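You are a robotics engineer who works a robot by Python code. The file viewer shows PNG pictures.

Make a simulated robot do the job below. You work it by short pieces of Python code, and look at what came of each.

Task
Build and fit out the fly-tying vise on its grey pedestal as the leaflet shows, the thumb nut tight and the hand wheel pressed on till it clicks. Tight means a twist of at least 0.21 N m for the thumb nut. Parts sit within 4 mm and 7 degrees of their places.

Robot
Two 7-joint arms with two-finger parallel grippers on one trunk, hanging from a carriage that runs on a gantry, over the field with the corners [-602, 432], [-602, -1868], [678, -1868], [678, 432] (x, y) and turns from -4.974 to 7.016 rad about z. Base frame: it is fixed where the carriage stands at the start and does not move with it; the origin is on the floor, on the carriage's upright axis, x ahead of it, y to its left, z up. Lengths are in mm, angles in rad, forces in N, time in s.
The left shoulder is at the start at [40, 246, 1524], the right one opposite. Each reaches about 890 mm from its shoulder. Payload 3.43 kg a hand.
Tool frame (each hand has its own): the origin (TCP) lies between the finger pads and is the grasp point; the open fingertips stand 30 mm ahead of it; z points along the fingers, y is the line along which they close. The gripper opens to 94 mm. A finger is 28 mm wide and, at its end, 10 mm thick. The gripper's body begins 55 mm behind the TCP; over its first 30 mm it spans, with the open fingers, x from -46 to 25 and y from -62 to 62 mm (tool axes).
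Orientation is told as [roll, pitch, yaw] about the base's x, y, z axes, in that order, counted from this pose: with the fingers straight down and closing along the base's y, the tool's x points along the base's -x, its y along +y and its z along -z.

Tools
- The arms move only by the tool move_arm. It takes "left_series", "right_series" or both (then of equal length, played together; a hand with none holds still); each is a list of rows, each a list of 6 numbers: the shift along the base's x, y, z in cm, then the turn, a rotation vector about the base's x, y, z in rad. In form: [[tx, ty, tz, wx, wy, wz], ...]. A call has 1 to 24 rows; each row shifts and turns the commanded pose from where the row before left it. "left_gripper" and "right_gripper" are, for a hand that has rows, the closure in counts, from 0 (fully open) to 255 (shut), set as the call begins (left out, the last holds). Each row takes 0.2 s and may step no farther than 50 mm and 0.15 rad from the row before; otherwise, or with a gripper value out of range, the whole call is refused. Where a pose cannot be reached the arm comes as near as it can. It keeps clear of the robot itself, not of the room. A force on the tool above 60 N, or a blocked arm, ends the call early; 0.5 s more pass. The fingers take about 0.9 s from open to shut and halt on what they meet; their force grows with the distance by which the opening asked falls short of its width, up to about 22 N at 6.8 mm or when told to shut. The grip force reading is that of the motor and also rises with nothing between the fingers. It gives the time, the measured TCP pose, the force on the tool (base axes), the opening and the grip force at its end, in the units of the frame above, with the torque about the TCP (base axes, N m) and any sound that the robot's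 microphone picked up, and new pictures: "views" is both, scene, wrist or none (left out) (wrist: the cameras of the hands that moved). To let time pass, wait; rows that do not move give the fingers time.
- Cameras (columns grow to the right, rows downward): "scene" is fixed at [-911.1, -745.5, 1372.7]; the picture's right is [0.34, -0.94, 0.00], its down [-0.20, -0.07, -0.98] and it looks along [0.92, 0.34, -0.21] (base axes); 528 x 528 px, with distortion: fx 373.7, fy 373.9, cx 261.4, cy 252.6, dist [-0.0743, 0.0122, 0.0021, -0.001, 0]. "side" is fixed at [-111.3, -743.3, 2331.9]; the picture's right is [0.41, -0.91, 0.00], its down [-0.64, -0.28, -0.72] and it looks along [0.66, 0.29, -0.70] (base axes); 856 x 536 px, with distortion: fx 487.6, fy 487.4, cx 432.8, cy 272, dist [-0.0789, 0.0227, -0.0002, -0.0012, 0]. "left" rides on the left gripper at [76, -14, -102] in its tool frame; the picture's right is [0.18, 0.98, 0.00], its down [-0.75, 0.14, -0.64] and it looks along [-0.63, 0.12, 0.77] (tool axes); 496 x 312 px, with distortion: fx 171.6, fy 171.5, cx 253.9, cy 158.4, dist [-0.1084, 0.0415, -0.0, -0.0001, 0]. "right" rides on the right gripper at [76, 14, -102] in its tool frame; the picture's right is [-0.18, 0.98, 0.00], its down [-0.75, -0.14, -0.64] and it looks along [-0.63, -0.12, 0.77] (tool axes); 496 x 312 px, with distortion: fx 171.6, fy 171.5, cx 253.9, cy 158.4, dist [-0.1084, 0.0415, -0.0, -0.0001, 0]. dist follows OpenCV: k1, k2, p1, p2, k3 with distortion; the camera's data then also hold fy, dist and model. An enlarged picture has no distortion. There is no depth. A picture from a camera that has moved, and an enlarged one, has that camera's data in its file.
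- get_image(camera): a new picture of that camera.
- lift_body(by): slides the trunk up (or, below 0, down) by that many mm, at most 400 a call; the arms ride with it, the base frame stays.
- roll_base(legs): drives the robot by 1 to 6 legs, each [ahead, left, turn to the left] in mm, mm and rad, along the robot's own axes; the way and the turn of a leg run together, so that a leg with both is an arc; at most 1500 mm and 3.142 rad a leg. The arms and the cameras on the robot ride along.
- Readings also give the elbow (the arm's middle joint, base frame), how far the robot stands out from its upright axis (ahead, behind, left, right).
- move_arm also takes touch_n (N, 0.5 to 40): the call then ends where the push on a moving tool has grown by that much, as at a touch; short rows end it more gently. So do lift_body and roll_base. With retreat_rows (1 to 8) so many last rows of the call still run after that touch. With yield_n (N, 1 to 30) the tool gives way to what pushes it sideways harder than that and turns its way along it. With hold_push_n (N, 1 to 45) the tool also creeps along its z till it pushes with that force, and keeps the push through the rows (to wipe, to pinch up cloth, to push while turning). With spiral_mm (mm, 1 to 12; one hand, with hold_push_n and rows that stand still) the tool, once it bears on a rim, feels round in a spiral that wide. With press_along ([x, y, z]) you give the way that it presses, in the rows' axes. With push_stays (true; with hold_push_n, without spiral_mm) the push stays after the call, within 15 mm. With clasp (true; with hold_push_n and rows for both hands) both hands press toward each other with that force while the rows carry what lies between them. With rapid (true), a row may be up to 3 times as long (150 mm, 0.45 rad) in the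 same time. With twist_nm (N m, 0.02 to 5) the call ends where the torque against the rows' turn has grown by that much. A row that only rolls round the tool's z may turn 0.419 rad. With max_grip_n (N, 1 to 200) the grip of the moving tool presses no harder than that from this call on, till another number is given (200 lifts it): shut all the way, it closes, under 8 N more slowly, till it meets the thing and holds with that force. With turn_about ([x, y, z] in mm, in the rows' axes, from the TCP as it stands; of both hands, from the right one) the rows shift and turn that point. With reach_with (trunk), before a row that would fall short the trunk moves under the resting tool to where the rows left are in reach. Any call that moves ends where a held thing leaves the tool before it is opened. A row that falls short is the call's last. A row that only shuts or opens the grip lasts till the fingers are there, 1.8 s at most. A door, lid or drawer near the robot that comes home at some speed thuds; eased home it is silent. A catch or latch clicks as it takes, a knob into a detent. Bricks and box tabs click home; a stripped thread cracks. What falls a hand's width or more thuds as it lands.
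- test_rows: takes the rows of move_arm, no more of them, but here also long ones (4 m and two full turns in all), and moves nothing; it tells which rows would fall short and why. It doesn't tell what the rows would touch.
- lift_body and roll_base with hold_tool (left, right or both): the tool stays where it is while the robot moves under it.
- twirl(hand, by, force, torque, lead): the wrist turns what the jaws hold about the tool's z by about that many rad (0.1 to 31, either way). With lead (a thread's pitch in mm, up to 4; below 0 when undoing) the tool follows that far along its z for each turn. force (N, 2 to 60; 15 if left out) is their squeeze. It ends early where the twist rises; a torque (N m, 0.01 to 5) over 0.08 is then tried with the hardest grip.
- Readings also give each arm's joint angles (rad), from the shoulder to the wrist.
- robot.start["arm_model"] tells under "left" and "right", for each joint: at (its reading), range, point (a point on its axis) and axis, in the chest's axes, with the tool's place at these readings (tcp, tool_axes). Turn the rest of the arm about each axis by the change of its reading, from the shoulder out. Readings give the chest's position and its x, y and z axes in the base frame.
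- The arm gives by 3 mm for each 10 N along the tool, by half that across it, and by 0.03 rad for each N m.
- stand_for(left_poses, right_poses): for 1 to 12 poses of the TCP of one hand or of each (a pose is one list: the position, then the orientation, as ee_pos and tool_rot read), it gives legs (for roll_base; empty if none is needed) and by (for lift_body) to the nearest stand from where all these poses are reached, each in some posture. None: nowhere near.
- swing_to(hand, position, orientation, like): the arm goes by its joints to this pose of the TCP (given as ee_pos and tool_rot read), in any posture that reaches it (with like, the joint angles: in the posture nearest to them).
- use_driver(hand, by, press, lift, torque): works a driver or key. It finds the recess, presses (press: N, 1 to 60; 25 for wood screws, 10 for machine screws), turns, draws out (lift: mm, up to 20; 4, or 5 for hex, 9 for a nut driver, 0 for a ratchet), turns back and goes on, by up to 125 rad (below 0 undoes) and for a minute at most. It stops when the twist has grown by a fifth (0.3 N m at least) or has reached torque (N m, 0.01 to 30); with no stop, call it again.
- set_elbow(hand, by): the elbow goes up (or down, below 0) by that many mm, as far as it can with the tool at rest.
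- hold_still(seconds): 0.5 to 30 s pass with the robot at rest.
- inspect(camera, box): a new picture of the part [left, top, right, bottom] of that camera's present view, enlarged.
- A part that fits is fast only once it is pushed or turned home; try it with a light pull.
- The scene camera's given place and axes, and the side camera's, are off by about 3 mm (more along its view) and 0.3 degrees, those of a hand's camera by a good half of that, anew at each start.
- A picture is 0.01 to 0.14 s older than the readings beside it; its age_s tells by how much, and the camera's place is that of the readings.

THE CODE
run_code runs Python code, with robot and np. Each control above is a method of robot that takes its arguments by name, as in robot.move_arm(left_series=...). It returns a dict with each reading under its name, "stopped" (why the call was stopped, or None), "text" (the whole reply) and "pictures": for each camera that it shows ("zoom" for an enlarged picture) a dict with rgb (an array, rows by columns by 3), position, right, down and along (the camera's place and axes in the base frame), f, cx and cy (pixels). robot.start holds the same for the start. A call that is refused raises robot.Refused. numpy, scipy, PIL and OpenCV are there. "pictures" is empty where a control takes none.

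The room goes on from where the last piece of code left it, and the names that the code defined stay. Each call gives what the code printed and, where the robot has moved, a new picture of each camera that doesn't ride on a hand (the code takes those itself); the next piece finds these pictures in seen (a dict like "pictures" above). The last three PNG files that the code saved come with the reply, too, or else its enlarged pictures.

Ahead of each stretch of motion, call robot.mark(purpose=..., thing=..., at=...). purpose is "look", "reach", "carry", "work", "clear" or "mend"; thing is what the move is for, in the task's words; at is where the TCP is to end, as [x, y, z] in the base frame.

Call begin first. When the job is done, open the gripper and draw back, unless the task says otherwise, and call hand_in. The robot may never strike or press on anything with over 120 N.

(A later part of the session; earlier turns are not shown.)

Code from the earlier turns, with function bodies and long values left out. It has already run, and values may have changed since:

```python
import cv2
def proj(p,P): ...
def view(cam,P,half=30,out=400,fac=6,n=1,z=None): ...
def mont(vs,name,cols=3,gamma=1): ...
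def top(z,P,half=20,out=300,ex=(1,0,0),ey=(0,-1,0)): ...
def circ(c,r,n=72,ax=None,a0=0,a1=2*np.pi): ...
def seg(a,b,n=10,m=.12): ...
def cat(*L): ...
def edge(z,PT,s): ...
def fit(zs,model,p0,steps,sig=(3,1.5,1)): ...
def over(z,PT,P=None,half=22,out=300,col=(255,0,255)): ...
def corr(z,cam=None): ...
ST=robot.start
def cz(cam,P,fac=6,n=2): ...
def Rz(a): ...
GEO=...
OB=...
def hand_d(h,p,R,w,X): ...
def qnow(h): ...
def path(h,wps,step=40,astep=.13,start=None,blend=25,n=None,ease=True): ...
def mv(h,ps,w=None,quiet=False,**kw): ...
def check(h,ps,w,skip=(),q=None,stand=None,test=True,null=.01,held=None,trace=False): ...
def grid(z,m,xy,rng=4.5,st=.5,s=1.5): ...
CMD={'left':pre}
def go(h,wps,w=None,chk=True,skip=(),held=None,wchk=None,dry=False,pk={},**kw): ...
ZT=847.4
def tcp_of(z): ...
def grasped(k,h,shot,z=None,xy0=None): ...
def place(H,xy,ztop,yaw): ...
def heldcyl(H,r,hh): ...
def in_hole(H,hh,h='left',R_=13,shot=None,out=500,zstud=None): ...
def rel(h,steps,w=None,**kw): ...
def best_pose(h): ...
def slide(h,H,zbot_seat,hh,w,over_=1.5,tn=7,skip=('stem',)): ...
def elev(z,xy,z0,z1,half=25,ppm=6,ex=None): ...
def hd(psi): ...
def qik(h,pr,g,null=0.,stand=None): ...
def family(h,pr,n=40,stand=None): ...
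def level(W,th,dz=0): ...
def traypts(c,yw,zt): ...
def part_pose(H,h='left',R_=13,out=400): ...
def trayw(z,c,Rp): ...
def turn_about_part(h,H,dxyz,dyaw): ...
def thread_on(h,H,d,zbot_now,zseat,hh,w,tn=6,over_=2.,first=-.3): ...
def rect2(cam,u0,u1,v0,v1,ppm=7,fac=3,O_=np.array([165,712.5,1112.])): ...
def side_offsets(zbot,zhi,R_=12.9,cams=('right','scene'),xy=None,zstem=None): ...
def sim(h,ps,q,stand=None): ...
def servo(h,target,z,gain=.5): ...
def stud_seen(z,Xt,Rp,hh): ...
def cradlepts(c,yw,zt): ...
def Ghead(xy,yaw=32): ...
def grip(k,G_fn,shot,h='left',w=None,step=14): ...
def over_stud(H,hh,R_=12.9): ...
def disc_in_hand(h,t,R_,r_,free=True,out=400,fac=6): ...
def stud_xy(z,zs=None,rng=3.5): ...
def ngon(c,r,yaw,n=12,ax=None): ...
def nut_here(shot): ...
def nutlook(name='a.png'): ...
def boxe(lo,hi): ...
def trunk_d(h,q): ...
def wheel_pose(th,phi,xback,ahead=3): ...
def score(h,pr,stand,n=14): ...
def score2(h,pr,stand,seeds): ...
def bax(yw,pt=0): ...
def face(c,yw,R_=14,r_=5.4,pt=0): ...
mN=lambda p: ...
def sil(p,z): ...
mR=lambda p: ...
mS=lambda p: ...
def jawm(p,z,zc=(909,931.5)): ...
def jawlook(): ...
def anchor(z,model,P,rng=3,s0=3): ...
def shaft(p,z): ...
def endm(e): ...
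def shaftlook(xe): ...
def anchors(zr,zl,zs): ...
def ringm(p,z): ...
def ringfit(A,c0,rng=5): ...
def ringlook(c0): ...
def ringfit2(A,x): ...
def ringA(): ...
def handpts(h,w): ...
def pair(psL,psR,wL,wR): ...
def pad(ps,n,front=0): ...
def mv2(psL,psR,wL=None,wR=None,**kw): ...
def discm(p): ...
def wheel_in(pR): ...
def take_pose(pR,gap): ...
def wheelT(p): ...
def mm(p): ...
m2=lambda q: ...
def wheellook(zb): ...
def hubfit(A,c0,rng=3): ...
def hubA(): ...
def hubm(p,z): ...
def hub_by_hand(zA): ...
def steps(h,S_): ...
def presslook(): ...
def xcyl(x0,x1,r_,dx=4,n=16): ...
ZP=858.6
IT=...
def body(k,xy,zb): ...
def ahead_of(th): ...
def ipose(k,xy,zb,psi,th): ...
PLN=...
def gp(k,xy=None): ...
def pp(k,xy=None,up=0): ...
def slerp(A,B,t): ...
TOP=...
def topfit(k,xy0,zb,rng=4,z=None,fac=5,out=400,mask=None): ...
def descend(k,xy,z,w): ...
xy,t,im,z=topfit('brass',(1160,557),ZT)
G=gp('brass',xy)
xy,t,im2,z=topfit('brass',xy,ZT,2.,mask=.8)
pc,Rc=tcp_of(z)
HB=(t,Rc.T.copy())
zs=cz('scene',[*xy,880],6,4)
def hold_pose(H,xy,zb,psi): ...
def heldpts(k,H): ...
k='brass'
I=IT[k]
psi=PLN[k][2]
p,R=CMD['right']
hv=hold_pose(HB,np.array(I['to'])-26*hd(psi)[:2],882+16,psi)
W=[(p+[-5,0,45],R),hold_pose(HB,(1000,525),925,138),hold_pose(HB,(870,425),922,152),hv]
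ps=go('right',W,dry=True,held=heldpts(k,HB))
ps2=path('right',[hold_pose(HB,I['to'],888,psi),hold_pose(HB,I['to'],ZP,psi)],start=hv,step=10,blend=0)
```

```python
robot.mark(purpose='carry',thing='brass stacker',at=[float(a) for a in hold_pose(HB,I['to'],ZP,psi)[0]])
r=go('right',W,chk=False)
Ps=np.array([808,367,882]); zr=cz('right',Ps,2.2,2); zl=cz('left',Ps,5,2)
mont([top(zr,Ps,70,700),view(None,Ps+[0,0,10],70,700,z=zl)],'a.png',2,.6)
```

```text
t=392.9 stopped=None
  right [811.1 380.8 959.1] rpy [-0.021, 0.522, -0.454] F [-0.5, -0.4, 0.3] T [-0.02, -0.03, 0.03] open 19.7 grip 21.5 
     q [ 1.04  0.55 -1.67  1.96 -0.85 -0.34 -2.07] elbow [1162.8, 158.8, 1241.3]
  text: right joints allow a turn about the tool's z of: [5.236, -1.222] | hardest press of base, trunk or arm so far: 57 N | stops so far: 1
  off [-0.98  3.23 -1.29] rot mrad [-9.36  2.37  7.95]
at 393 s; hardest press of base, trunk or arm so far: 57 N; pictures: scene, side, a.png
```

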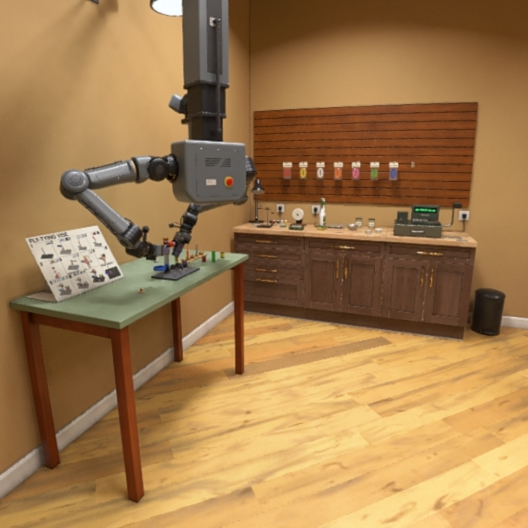

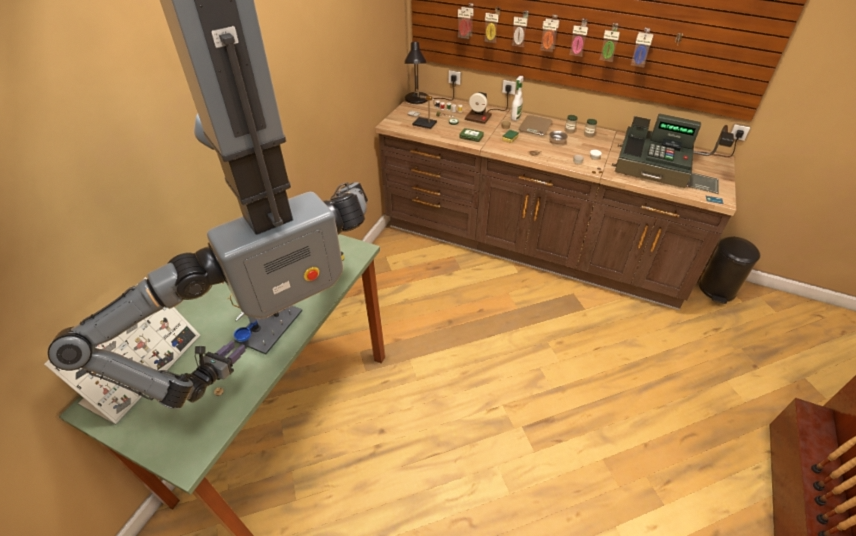

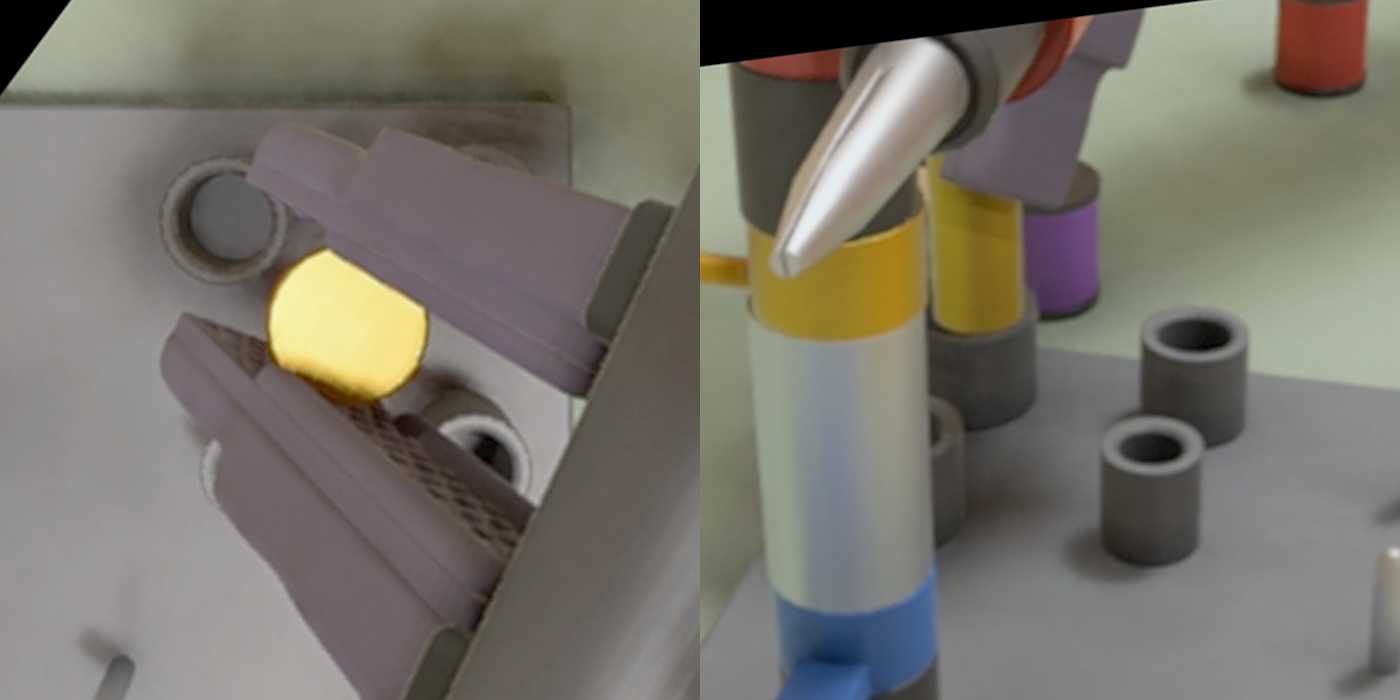

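```python
from scipy.spatial import cKDTree
MAP={'sBrass':[783.3,391.5],'sGreen':[833.9,392.3],'sSilver':[788,341.4],'sOrange':[833.1,341.4],'pin1':[650,292],'pin2':[705,292],'pin3':[759,291.3],'pin4':[814,291],
     'back':[416.4,0],'front':[266,0],'right':[859,0],'left':[619.4,0],'boss':[698.1,371.5]}
MAP={k:np.array(v,float) for k,v in MAP.items()}; KNOWN=set(); FILLED=set()
def feat(k,p=None):
    p=MAP[k] if p is None else p
    if k[0]=='s': R_,r_,_=GEO[k]; return cat(circ([*p,882],R_,48),circ([*p,882],r_,36))
    if k[:3]=='pin': return circ([*p,ZP],3,16)
    if k in('back','front'): return seg([625,p[0]-p[1]*.115,ZP],[855,p[0]+p[1]*.115,ZP],110,0)
    if k in('left','right'): return seg([p[0]+p[1]*.075,270,ZP],[p[0]-p[1]*.075,413,ZP],70,0)
    return circ([*p,870.8],17,48)
def visible(z,P,held=None,skip=(),mg=1.5):
    h=z['cam']; o=z['position']; pc,Rc=tcp_of(z); pc=pc+(o-corr(z)['position']); ok=np.ones(len(P),bool)
    q=proj(z,P); H_,W_=z['rgb'].shape[:2]; ok&=(q[:,0]>6)&(q[:,0]<W_-6)&(q[:,1]>6)&(q[:,1]<H_-6)
    L=np.linalg.norm(P-o,axis=1); u=(P-o)/L[:,None]; ts=np.linspace(.2,.97,60); X=(o+u[:,None]*(L[:,None]*ts)[...,None]).reshape(-1,3)
    d=hand_d(h,pc,Rc,ST[h+'_opening'],X); ok&=np.minimum(d['finger'],d['body']).reshape(len(P),-1).min(1)>mg
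    clouds=[v for k,v in OB.items() if k not in skip and k!='ped']+([held@Rc.T+pc] if held is not None else [])
    dd=cKDTree(np.vstack(clouds)).query(X)[0].reshape(len(P),-1); far=(L[:,None]*(1-ts))>9
    ok&=np.where(far,dd,99).min(1)>4.2
    return ok
def vis_feat(z,k,held=None):
    P,T=feat(k); return visible(z,P,held,skip=(k,))
def mapfit(z,held=None,keys=None,rng=2.,store=True):
    out=[]
    for k in keys or MAP:
        if k in FILLED or k[:3]=='pin' or k=='boss': continue
        ok=vis_feat(z,k,held)
        if ok.sum()<(12 if k[0]!='s' else 30): continue
        m=lambda p:tuple(a[ok] for a in feat(k,p))
        if k[0]=='s': p=grid(z,m,MAP[k],rng,.25,2); p,s=fit(z,m,p,[.2,.2],sig=(2,1.3))
        else:
            m1=lambda p:m([p[0],MAP[k][1]]); b=max((edge(z,m1([a]),1.5).mean(),a) for a in MAP[k][0]+np.arange(-rng,rng+.01,.2)); p,s=fit(z,m1,[b[1]],[.2],sig=(1.3,)); p=np.array([p[0],MAP[k][1]])
        print('  ',k,ok.sum(),'d',p-MAP[k],'%.2f'%s); out.append(m(p))
        if store and k not in KNOWN: MAP[k]=p; KNOWN.add(k)
    return cat(*out)
HP=heldpts('brass',HB)
MAP['back'][1]=MAP['front'][1]=MAP['right'][1]=MAP['left'][1]=np.radians(-.3)*1000
zr=cz('right',[800,380,870],2.4,4); F=mapfit(zr,HP); ZM0=zr
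xy,t,im2,z=topfit('brass',(tcp_of(zr)[0]+tcp_of(zr)[1]@HB[0])[:2],(tcp_of(zr)[0]+tcp_of(zr)[1]@HB[0])[2],2.,mask=.8); print('held before',HB[0])
mont([over(zr,F,P=[800,370,870],half=90,out=900)],'a.png',1,.6); print(MAP)
```

```text
sBrass 59 d [2.92 0.23] 0.28
   sOrange 32 d [0.46 1.55] 0.45
   back 60 d [0.59 0.  ] 0.29
   front 55 d [1.44 0.  ] 0.30
brass at [806.95 383.23   9.85] 0.57 bottom in tool [-25.87   1.38  57.09]
held before [-26.19   1.01  56.91]
{'sBrass': array([786.22, 391.73]), 'sGreen': array([833.9, 392.3]), 'sSilver': array([788. , 341.4]), 'sOrange': array([833.56, 342.95]), 'pin1': array([650., 292.]), 'pin2': array([705., 292.]), 'pin3': array([759. , 291.3]), 'pin4': array([814., 291.]), 'back': array([416.99,  -5.24]), 'front': array([267.44,  -5.24]), 'right': array([859.  ,  -5.24]), 'left': array([619.4 ,  -5.24]), 'boss': array([698.1, 371.5])}
at 393 s; hardest press of base, trunk or arm so far: 57 N; pictures: a.png
```

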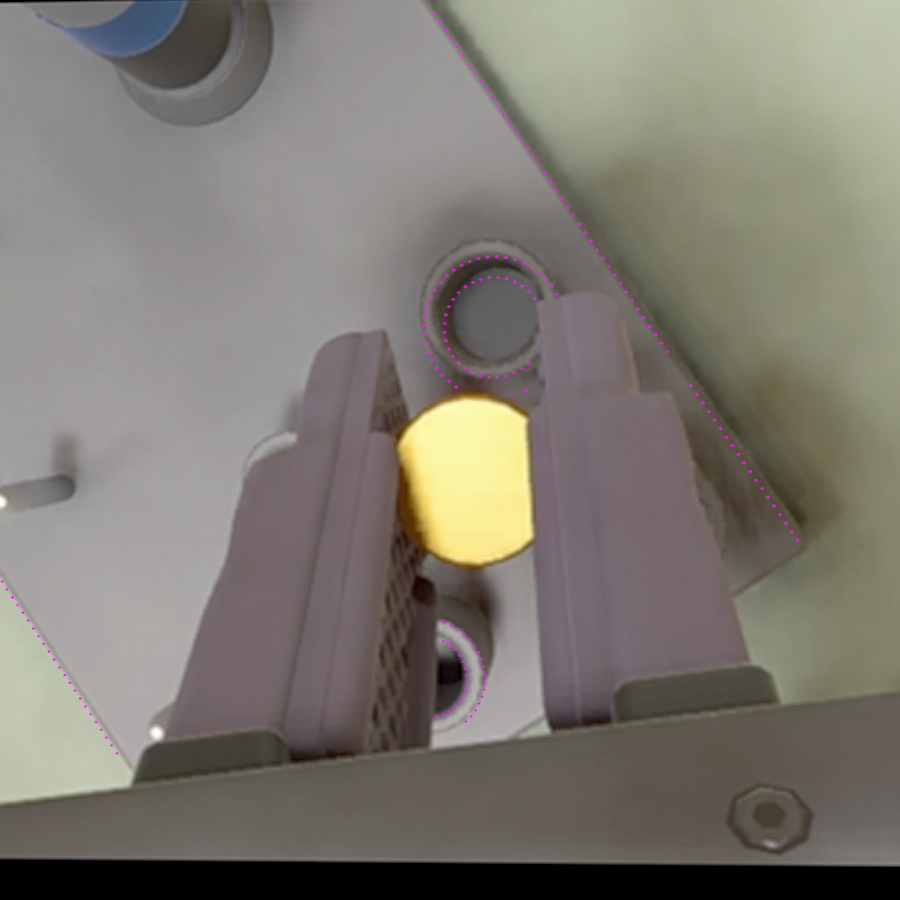

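```python
zr=ZM0
ok=vis_feat(zr,'sBrass',HP); m=lambda p:tuple(a[ok] for a in cat(circ([p[0],p[1],882],p[2],48),circ([p[0],p[1],882],p[3],36)))
p,s=fit(zr,m,[782.8,393,13.1,9.5],[.15,.15,.1,.1],sig=(1.2,1)); print(p,s); MAP['sBrass']=p[:2]; GEO['sBrass']=(p[2],p[3],None)
mb=lambda p:circ([p[0],p[1],870.8],p[2],30,a0=-1.4,a1=1.0)
b=max((edge(zr,mb([698.1,372.5,r_]),1).mean(),r_) for r_ in np.arange(14,19,.25)); pb,s=fit(zr,mb,[698.1,372.5,b[1]],[.15,.15,.1],sig=(1.2,1)); print(b,pb,s)
def tops(z,P,half,out,PT):
    im=top(z,P,half,out).copy(); o=z['position']; Q=PT[0]; Q=o+(Q-o)*((P[2]-o[2])/(Q[:,2]-o[2]))[:,None]
    for x,y,_ in Q: cv2.circle(im,(int(round(((x-P[0])*out/2/half+out/2-.5)*8)),int(round((-(y-P[1])*out/2/half+out/2-.5)*8))),6,(255,0,255),-1,cv2.LINE_AA,3)
    return im
mont([tops(zr,[*p[:2],882],20,400,m(p)),tops(zr,[700,371,870.8],26,400,mb(pb)),tops(zr,[850,405,ZP],20,400,cat(feat('back'),feat('right')))],'a.png',3,.6)
```

```text
[783.16 392.37  12.9   10.27] 0.28658385519718554
(np.float64(0.17809273028007094), np.float64(15.25)) [697.04 373.7   16.04] 0.1960021222959583
at 393 s; hardest press of base, trunk or arm so far: 57 N; pictures: a.png
```

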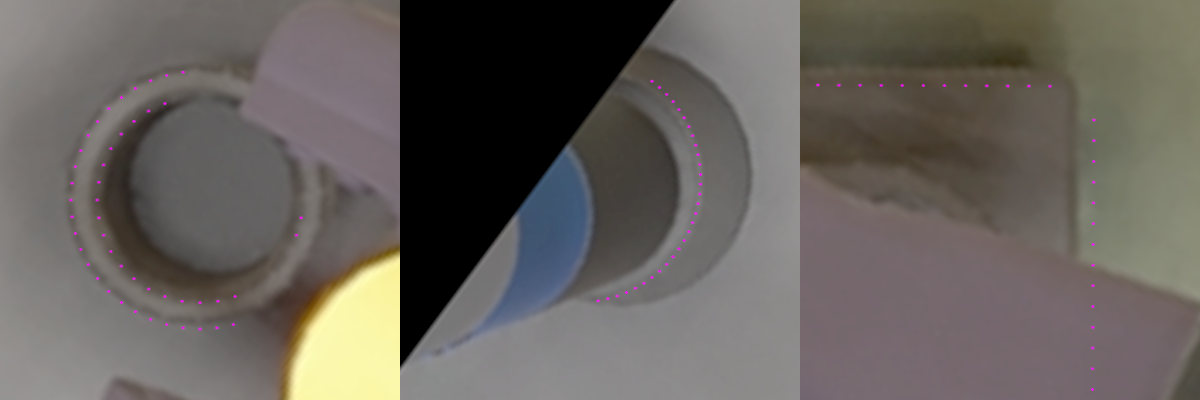

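```python
from scipy.ndimage import gaussian_filter, shift as ndshift
PC=np.array([740,341.,ZP]); HALF=135; NPX=810
def pedview(z,held):
    im=top(z,PC,HALF,NPX).astype(float).mean(2); n=68; s=(np.arange(n)-(n-1)/2)*2*HALF/n; uu,vv=np.meshgrid(s,s)
    P=np.stack([PC[0]+uu,PC[1]-vv,0*uu+ZP],-1).reshape(-1,3); inside=(np.abs(P[:,1]-341)<82)&(np.abs(P[:,0]-739)<127); ok=np.zeros(len(P),bool)
    ok[inside]=visible(z,P[inside],held,mg=3); M=cv2.resize(ok.reshape(n,n).astype(np.uint8),(NPX,NPX),interpolation=cv2.INTER_NEAREST); M=cv2.erode(M,np.ones((9,9),np.uint8))>0
    L=np.log(im+12); return gaussian_filter(L,1.)-gaussian_filter(L,3.5),M
def register(A,B,rng=12):
    """shift (mm) by which the pedestal appears in B beyond A"""
    def sc(dx,dy,sub=False):
        b=ndshift(B[0],(-dy,-dx),order=1) if sub else np.roll(B[0],(-dy,-dx),(0,1)); m=A[1]&np.roll(B[1],(-int(round(dy)),-int(round(dx))),(0,1)); a=A[0][m]; b=b[m]; return (a@b)/np.sqrt((a@a)*(b@b)+1e-12)
    C=np.array([[sc(dx,dy) for dx in range(-rng,rng+1)] for dy in range(-rng,rng+1)]); j,i=np.unravel_index(C.argmax(),C.shape); j=np.clip(j,1,2*rng-1); i=np.clip(i,1,2*rng-1)
    fx=(C[j,i-1]-C[j,i+1])/2/(C[j,i-1]-2*C[j,i]+C[j,i+1]); fy=(C[j-1,i]-C[j+1,i])/2/(C[j-1,i]-2*C[j,i]+C[j+1,i])
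    k=2*HALF/NPX; print('  reg ncc %.2f, drop at 1 mm: x %.2f y %.2f'%(C[j,i],C[j,i]-max(C[j,max(i-3,0)],C[j,min(i+3,2*rng)]),C[j,i]-max(C[max(j-3,0),i],C[min(j+3,2*rng),i])))
    return np.array([(i+fx-rng)*k,-(j+fy-rng)*k])
MAP['sBrass']=np.array([782.96,392.97]); REF=pedview(ZM0,HP); HB=((HB[0]+t)/2,HB[1])
pc,Rc=tcp_of(ZM0); b0=pc+Rc@HB[0]; d=np.array([*(MAP['sBrass']-b0[:2]),886.5-b0[2]]); print(b0,d)
r=rel('right',[d*[.35,.35,.15],d*[.45,.45,.4],d*[.2,.2,.45]])
zr=cz('right',[790,380,870],2.2,3); V=pedview(zr,HP); s=register(REF,V); pc,Rc=tcp_of(zr); b=pc+Rc@HB[0]; print('shift',s,'bottom',b,'to go',MAP['sBrass']+s-b[:2])
zl=cz('left',[*MAP['sBrass'],885],6,2); zs=cz('scene',[*MAP['sBrass'],885],6,4)
vis=lambda V:np.dstack([np.clip(128+V[0]*900,0,255)*(.45+.55*V[1])]*3).astype(np.uint8)[150:660]
mont([vis(REF),vis(V),np.hstack([elev(zl,MAP['sBrass'],860,920,25,8),elev(zs,MAP['sBrass'],860,920,25,8)]),top(zr,[*MAP['sBrass'],882],35,500)],'a.png',2)
```

```text
[807.04 382.98 897.03] [-24.08   9.99 -10.53]
t=393.8 stopped=None
  right [787.5 387.7 950.4] rpy [-0.02, 0.521, -0.455] F [-1.6, -0.5, 0.0] T [0.0, -0.04, 0.03] open 19.7 grip 21.7 
     q [ 1.02  0.47 -1.68  1.91 -0.84 -0.37 -2.06] elbow [1141.8, 176.2, 1232.6]
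  text: right joints allow a turn about the tool's z of: [5.411, -1.396] | hardest press of base, trunk or arm so far: 57 N | stops so far: 1
  reg ncc 0.82, drop at 1 mm: x 0.08 y 0.54
shift [-0.07 -0.28] bottom [782.06 390.34 886.98] to go [0.83 2.35]
at 394 s; hardest press of base, trunk or arm so far: 57 N; pictures: scene, side, a.png
```

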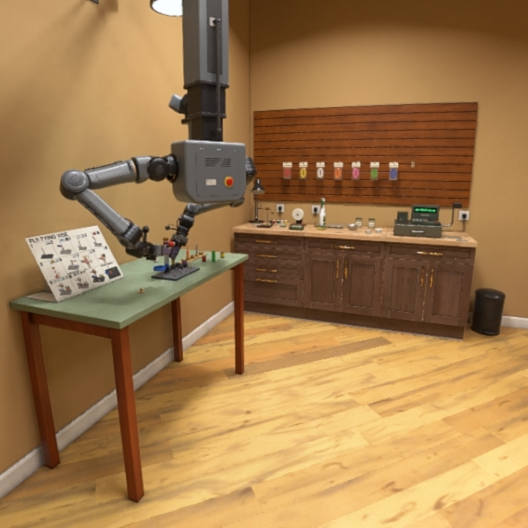

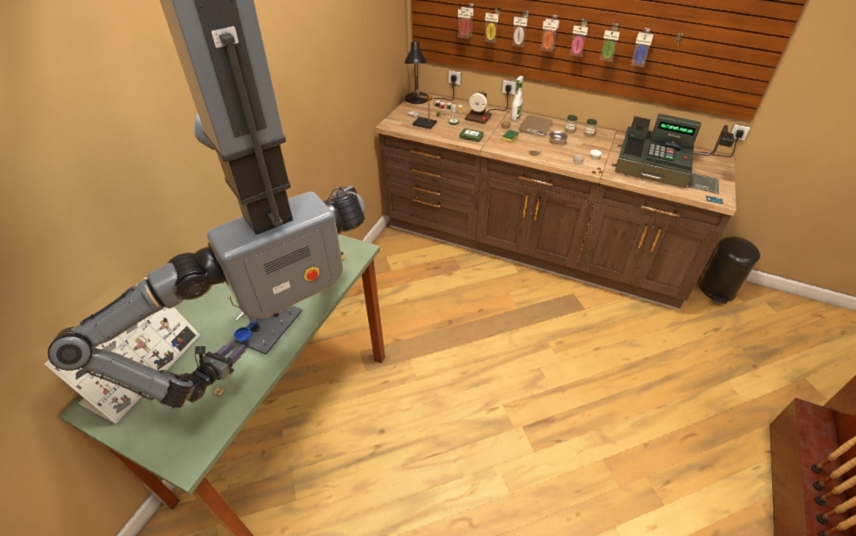

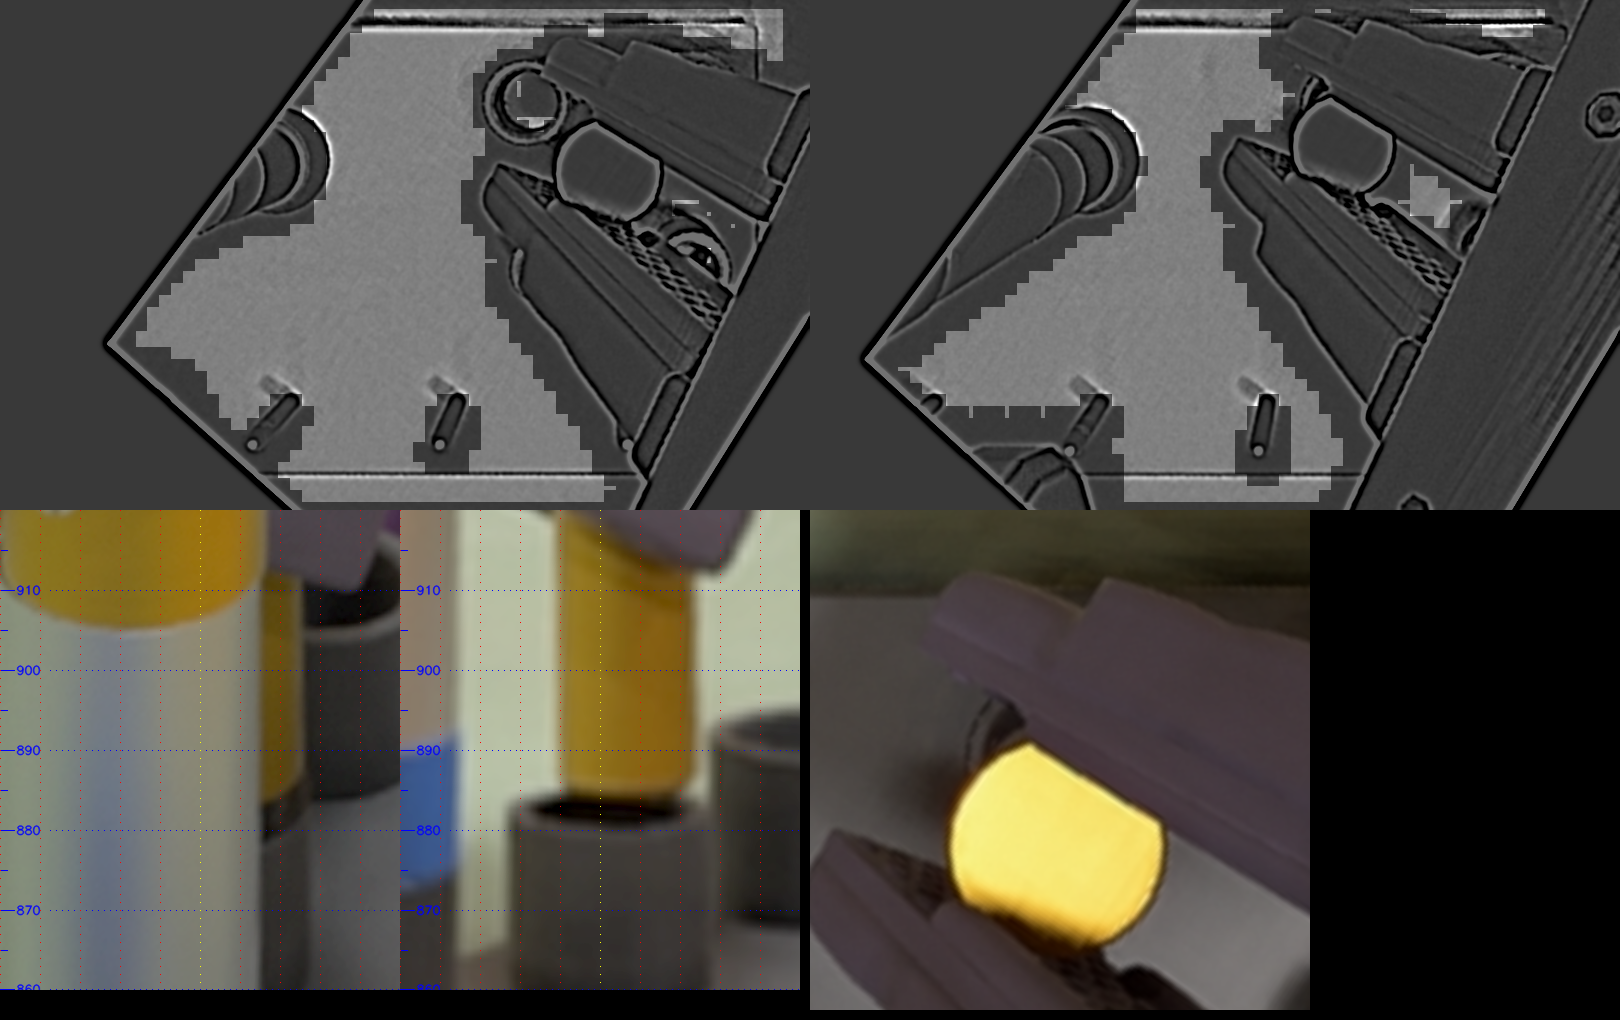

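```python
def lower(d,zb_now,zrim=882,zseat=ZP,tn=5,over_=3.5):
    gap=zb_now-zrim; st_=[[d[0]*.6,d[1]*.6,-gap*.25],[d[0]*.4,d[1]*.4,-gap*.25]]; done=gap*.5
    n1=int(np.ceil((gap*.5+3)/1.)); st_+=[[0,0,-1.]]*n1; done+=n1
    rest=zb_now-zseat-done-3; st_+=[[0,0,-rest*f] for f in(.12,.22,.3,.24,.12)]
    st_+=[[0,0,-(3+over_)/7]]*7
    return rel('right',st_,touch_n=tn)
def seated(H,xy,name='a.png'):
    p,R=best_pose('right'); b=p+R@H[0]; print('bottom now',b)
    zl=cz('left',[*xy,885],6,2); zs=cz('scene',[*xy,885],6,4); zr=cz('right',[*xy,885],3,1)
    mont([elev(zl,xy,850,925,30,6),elev(zs,xy,850,925,30,6),top(zr,[*xy,882],35,450)],name,3); return b
r=lower((.8,2.9),887); b=seated(HB,MAP['sBrass'])
```

```text
t=397.7 stopped=stopped in row 17 (right hand): the force on the tool changed by as much as was asked; the commanded pose now lies on the row's line, as far along as the tool got
  right [787.3 391.1 925.2] rpy [-0.021, 0.519, -0.455] F [0.9, -1.1, 0.3] T [-0.07, -0.02, -0.01] open 19.7 grip 21.8 
     q [ 0.99  0.46 -1.7   1.84 -0.79 -0.36 -2.13] elbow [1137.7, 175.8, 1219.5]
  text: right joints allow a turn about the tool's z of: [5.585, -1.396] | hardest press of base, trunk or arm so far: 57 N | stops so far: 1 | stopped in row 17 (right hand): the force on the tool changed by as much as was asked; the commanded pose now lies on the row's line, as far along as the tool got
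bottom now [782.86 393.46 862.  ]
at 398 s; hardest press of base, trunk or arm so far: 57 N; pictures: scene, side, a.png
```

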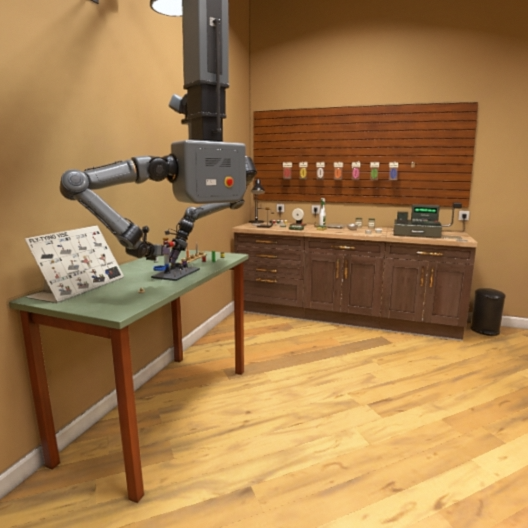

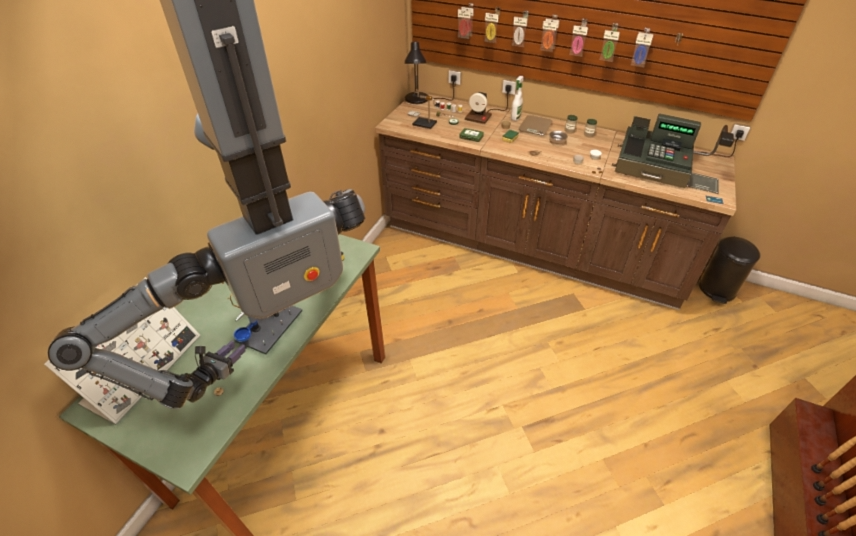

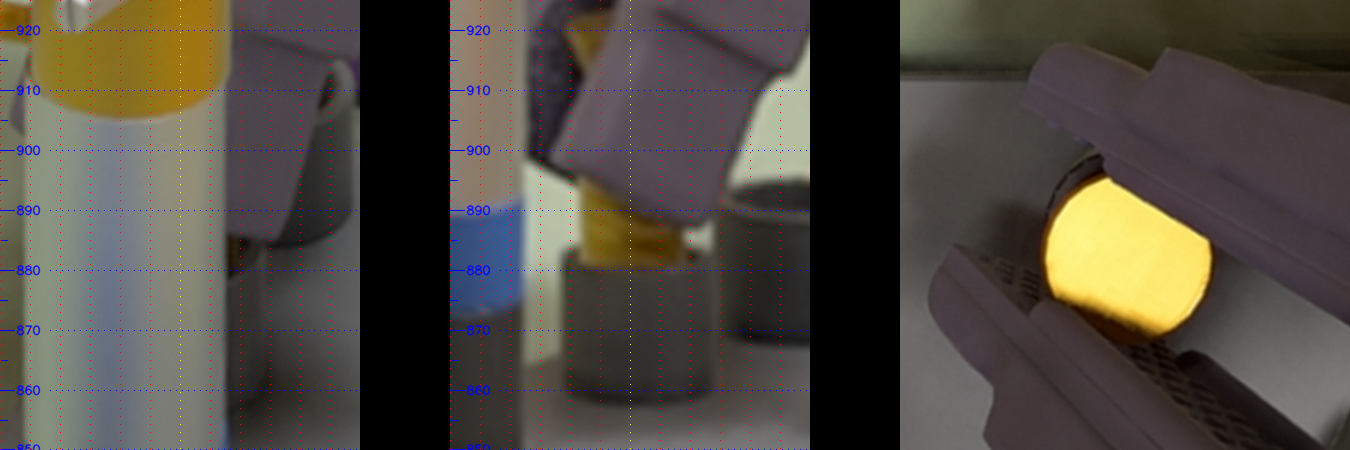

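```python
robot.mark(purpose='clear',thing='brass stacker',at=[float(a) for a in CMD['right'][0]+[20,-10,55]])
r=mv('right',[[0]*6],34); ZS=861.6
OB['brass']=body('brass',MAP['sBrass'],ZS); FILLED.add('sBrass')
b=seated(HB,MAP['sBrass'])
def leave(k,up=50):
    p,R=CMD['right']; return (p-28*R[:,2]+[0,0,up-28*abs(R[2,2])],R)
k='green'; G=gp(k); pre=(G[0]-30*G[1][:,2]+[0,0,22],G[1]); L=leave('brass',55)
W=[L,((950,320,1005),slerp(L[1],G[1],.6)),pre]
ps=go('right',W,dry=True,wchk=36)
```

```text
t=398.3 stopped=None
  right [787.  392.1 925.4] rpy [-0.021, 0.519, -0.455] F [-0.7, 0.7, 0.2] T [0.0, -0.02, 0.02] open 33.5 grip 0.1 
     q [ 0.99  0.45 -1.7   1.84 -0.8  -0.36 -2.13] elbow [1132.5, 174.8, 1224.2]
  text: right joints allow a turn about the tool's z of: [5.585, -1.396] | hardest press of base, trunk or arm so far: 57 N | stops so far: 1
bottom now [782.5  395.58 862.01]
rows 11 ik err 0.0 margin 0.29 J2min 0.48 q [ 1.    1.29 -1.64  2.09 -0.69 -0.21 -2.14] elbow [1226.  -61. 1331.]
  clear: ['finger-brass 8@0', 'finger-sBrass 11@0', 'finger-green 17@10.5', 'finger-sSilver 22@0', 'body-vwheel 24@0', 'finger-sGreen 30@0', 'finger-ped 32@0']
  test: every row is in reach
at 398 s; hardest press of base, trunk or arm so far: 57 N; pictures: scene, side, a.png
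```

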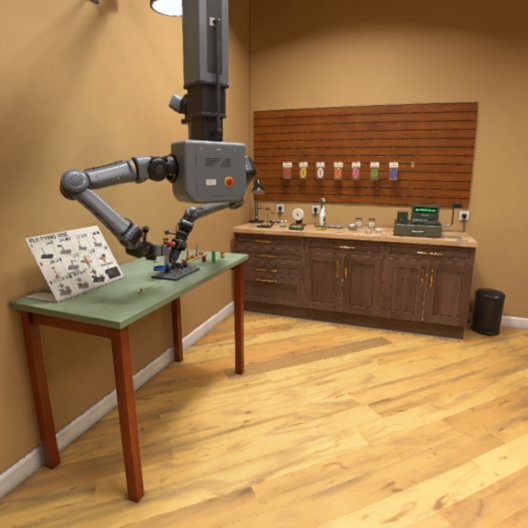

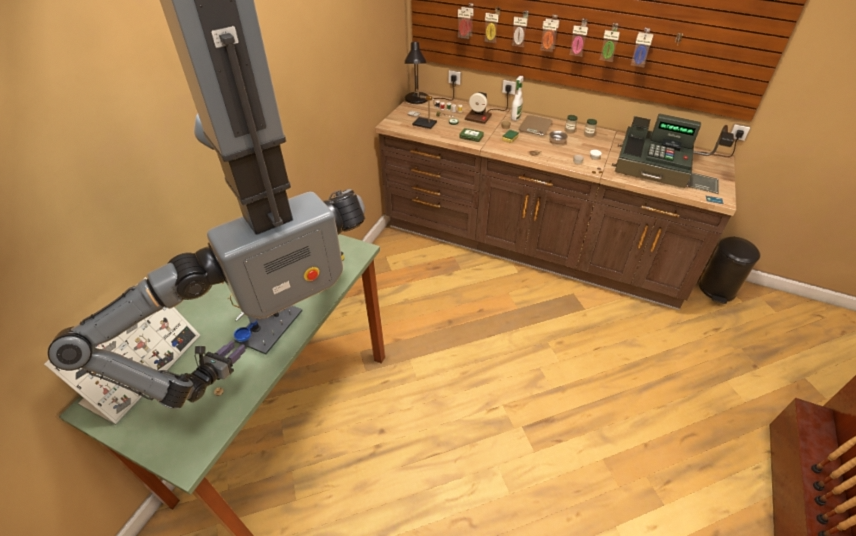

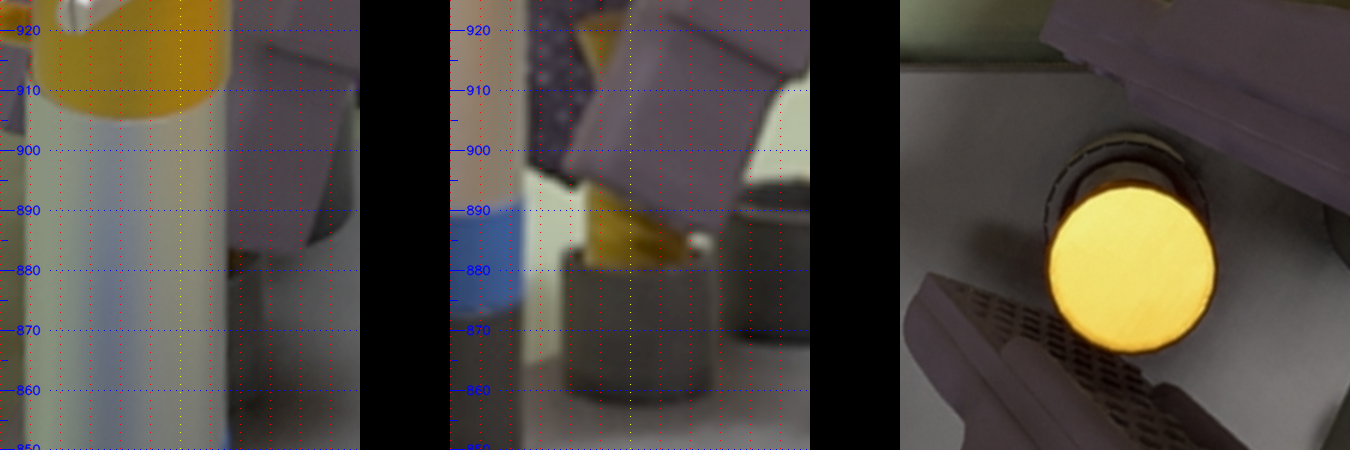

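```python
robot.mark(purpose='reach',thing='green tool',at=[float(a) for a in G[0]])
r=go('right',W,chk=False)
xy,t,im,z=topfit('green',IT['green']['xy'],ZT)
zs=cz('scene',[*MAP['sBrass'],895],6,4)
mont([im,elev(zs,MAP['sBrass'],850,930,30,5)],'a.png',2,.8)
```

```text
t=400.9 stopped=None
  right [1081.6  274.9  960.4] rpy [0.007, 0.437, -0.958] F [1.0, 0.1, -0.9] T [-0.04, -0.03, 0.02] open 33.5 grip 0.0 
     q [ 0.96  1.29 -1.58  2.08 -0.7  -0.21 -2.15] elbow [1226.2, -67.4, 1329.7]
  text: right joints allow a turn about the tool's z of: [5.061, -0.873] | hardest press of base, trunk or arm so far: 57 N | stops so far: 1
  off [1.83 2.06 0.28] rot mrad [ 4.19 -4.81 -1.03]
green at [1066.3   289.52   10.54] 0.35 bottom in tool [-28.92  -4.61 110.45]
at 401 s; hardest press of base, trunk or arm so far: 57 N; pictures: scene, side, a.png
```

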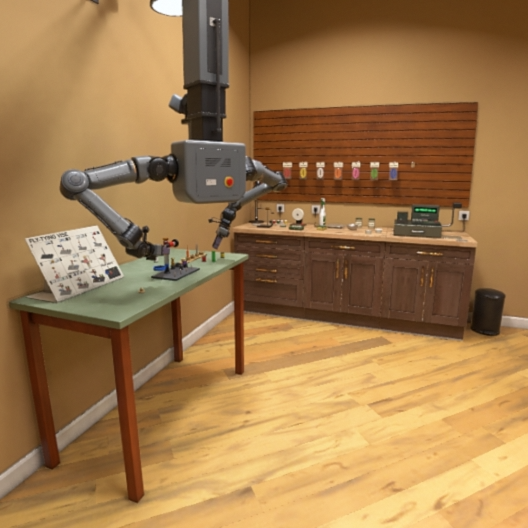

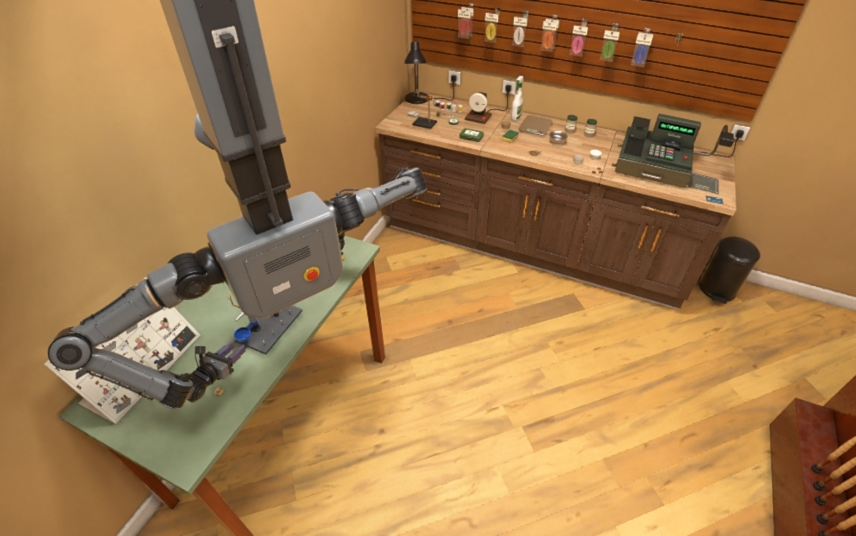

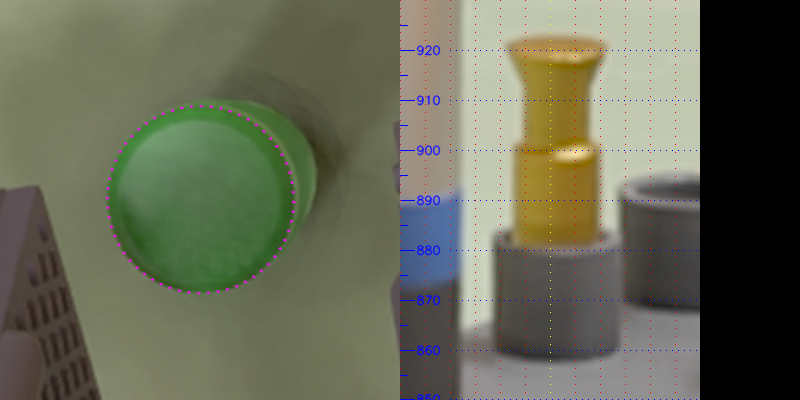

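```python
BYR=1.1
def descend(k,xy,z,w=None):
    G=gp(k,xy); G=(G[0]-BYR*G[1][:,1],G[1]); Gc=servo('right',G,z,gain=.5); p,R=CMD['right']; d=Gc[0]-p; lat=(d@R[:,1])*R[:,1]
    return go('right',[(p+lat*.9+(d-lat)*.2,Gc[1]),Gc],w,pk=dict(step=14,blend=3),skip=(k,))
r=descend('green',xy,z,38)
xy,t,im2,z=topfit('green',xy,ZT,2.5); G=gp('green',xy); print('want',G[1].T@(np.array([*xy,ZT])-G[0])+[0,BYR,0])
mont([im2],'a.png',2,.8)
```

```text
pose - cmd [ 1.49  2.22 -0.11]
rows 5 ik err 0.0 margin 0.43 J2min 1.19 q [ 0.89  1.19 -1.63  1.97 -0.6  -0.24 -2.21] elbow [1222.  -40. 1299.]
  clear: ['finger-red 24@5', 'finger-table 30@5', 'finger-yellow 76@5', 'body-yellow 83@5', 'body-table 97@5', 'body-red 105@5', 'finger-rack 113@3.5']
  test: every row is in reach
t=402.3 stopped=None
  right [1068.5  282.8  912. ] rpy [0.009, 0.437, -0.958] F [0.4, 0.1, -0.5] T [-0.01, 0.06, 0.0] open 37.5 grip 0.1 
     q [ 0.92  1.19 -1.66  1.97 -0.58 -0.25 -2.2 ] elbow [1225.3, -36.1, 1303.5]
  text: right joints allow a turn about the tool's z of: [5.236, -0.873] | hardest press of base, trunk or arm so far: 57 N | stops so far: 1
  off [-0.04  0.38  0.81] rot mrad [ 5.23 -6.29 -1.88]
green at [1068.21  289.4    10.74] 0.37 bottom in tool [-22.96   1.02  62.07]
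want [-21.01   1.1   60.3 ]
at 402 s; hardest press of base, trunk or arm so far: 57 N; pictures: scene, side, a.png
```

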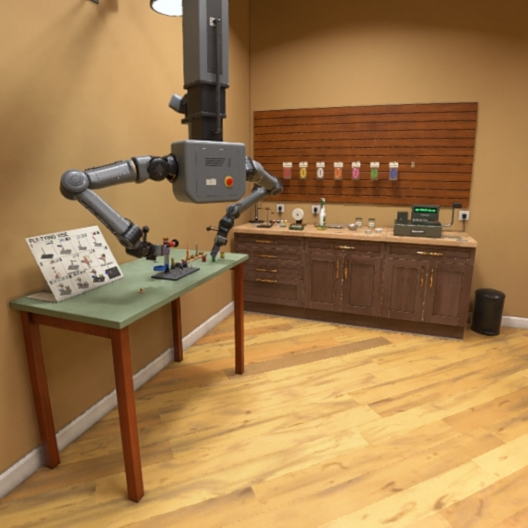

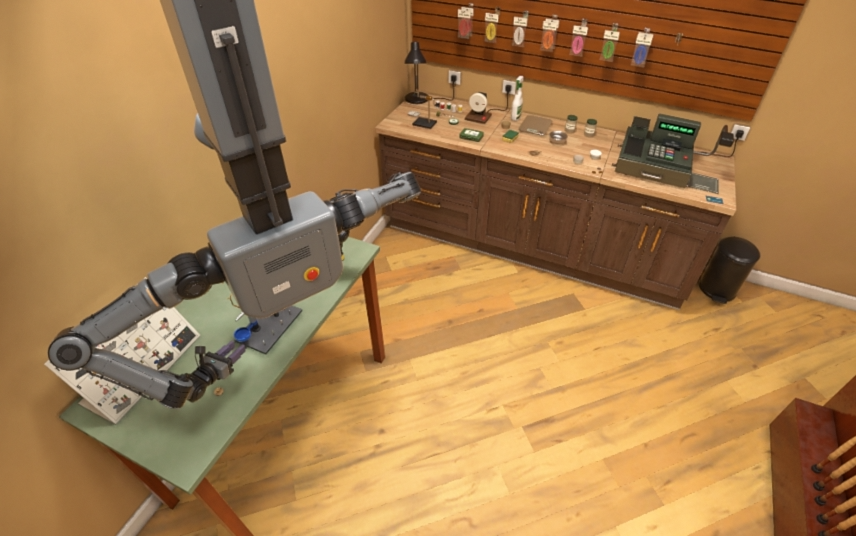

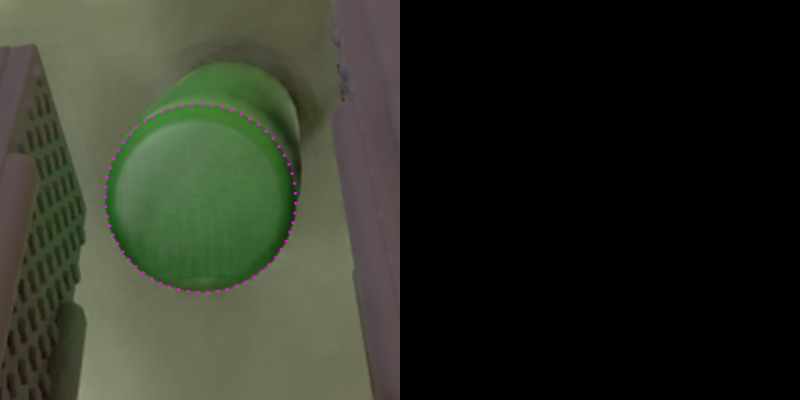

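```python
r=mv('right',[[0]*6],0)
xy,t,im2,z=topfit('green',xy,ZT,2.,mask=.75); pc,Rc=tcp_of(z); HG=(t,Rc.T.copy())
k='green'; OB.pop(k,None); I=IT[k]; psi=PLN[k][2]; p,R=CMD['right']; HP=heldpts(k,HG)
hv=hold_pose(HG,np.array(I['to'])-29*hd(psi)[:2],882+16,psi)
W=[(p+[-3,0,45],R),hold_pose(HG,(950,330),920,137),hv]
assert 20<ST['right_opening']<24 and abs(t[1]-1.1)<1.5
ps=go('right',W,dry=True,held=HP)
ps2=path('right',[hold_pose(HG,I['to'],888,psi),hold_pose(HG,I['to'],ZS,psi)],start=hv,step=10,blend=0); check('right',ps2,34,q=sim('right',ps,qnow('right'))[0],null=0,test=False,skip=('sGreen',))
robot.mark(purpose='carry',thing='green tool',at=[float(a) for a in hold_pose(HG,I['to'],ZS,psi)[0]])
r=go('right',W,chk=False)
zr=cz('right',[815,380,870],2.2,4); ZM1=zr; V=pedview(zr,HP); s=register(REF,V); print('shift',s)
mont([top(zr,[*I['to'],882],20,600),top(zr,[810,367,882],70,600)],'a.png',2,.6)
```

```text
t=403.1 stopped=None
  right [1068.6  282.5  911.8] rpy [0.009, 0.435, -0.958] F [0.5, 0.5, 1.4] T [0.01, 0.01, 0.0] open 22.7 grip 22.3 
     q [ 0.92  1.19 -1.66  1.97 -0.58 -0.25 -2.2 ] elbow [1225.1, -38.2, 1302.3]
  text: right joints allow a turn about the tool's z of: [5.236, -0.873] | hardest press of base, trunk or arm so far: 57 N | stops so far: 1
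green at [1067.19  288.69   10.74] 0.37 bottom in tool [-22.5   -0.2   62.06]
rows 8 ik err 0.0 margin 0.35 J2min 0.65 q [ 1.05  0.65 -1.64  2.02 -0.92 -0.43 -1.96] elbow [1181.  136. 1254.]
  clear: ['held-sGreen 18@8', 'finger-red 24@0', 'held-sOrange 26@8', 'held-purple 28@7', 'held-red 30@1.5', 'finger-table 30@0', 'held-ped 40@8']
  test: every row is in reach
rows 7 ik err 0.0 margin 0.49 J2min 0.54 q [ 1.    0.54 -1.67  1.89 -0.85 -0.45 -2.02] elbow [1157.  156. 1231.]
  clear: ['finger-brass 13@5.5', 'finger-sOrange 20@7', 'finger-sBrass 25@7', 'finger-sSilver 34@7', 'finger-ped 35@7', 'finger-purple 44@7']
t=405.2 stopped=None
  right [859.8 373.7 964.7] rpy [0.011, 0.431, -0.595] F [-0.7, -0.1, -0.4] T [0.0, 0.0, -0.01] open 22.7 grip 21.7 
     q [ 1.06  0.64 -1.65  2.03 -0.92 -0.43 -1.94] elbow [1177.8, 140.8, 1253.5]
  text: right joints allow a turn about the tool's z of: [5.061, -1.396] | hardest press of base, trunk or arm so far: 57 N | stops so far: 1
  off [-2.45  1.52  0.94] rot mrad [-0.49 -4.67 -5.48]
  reg ncc 0.70, drop at 1 mm: x 0.11 y 0.34
shift [0.11 0.03]
at 405 s; hardest press of base, trunk or arm so far: 57 N; pictures: scene, side, a.png
```

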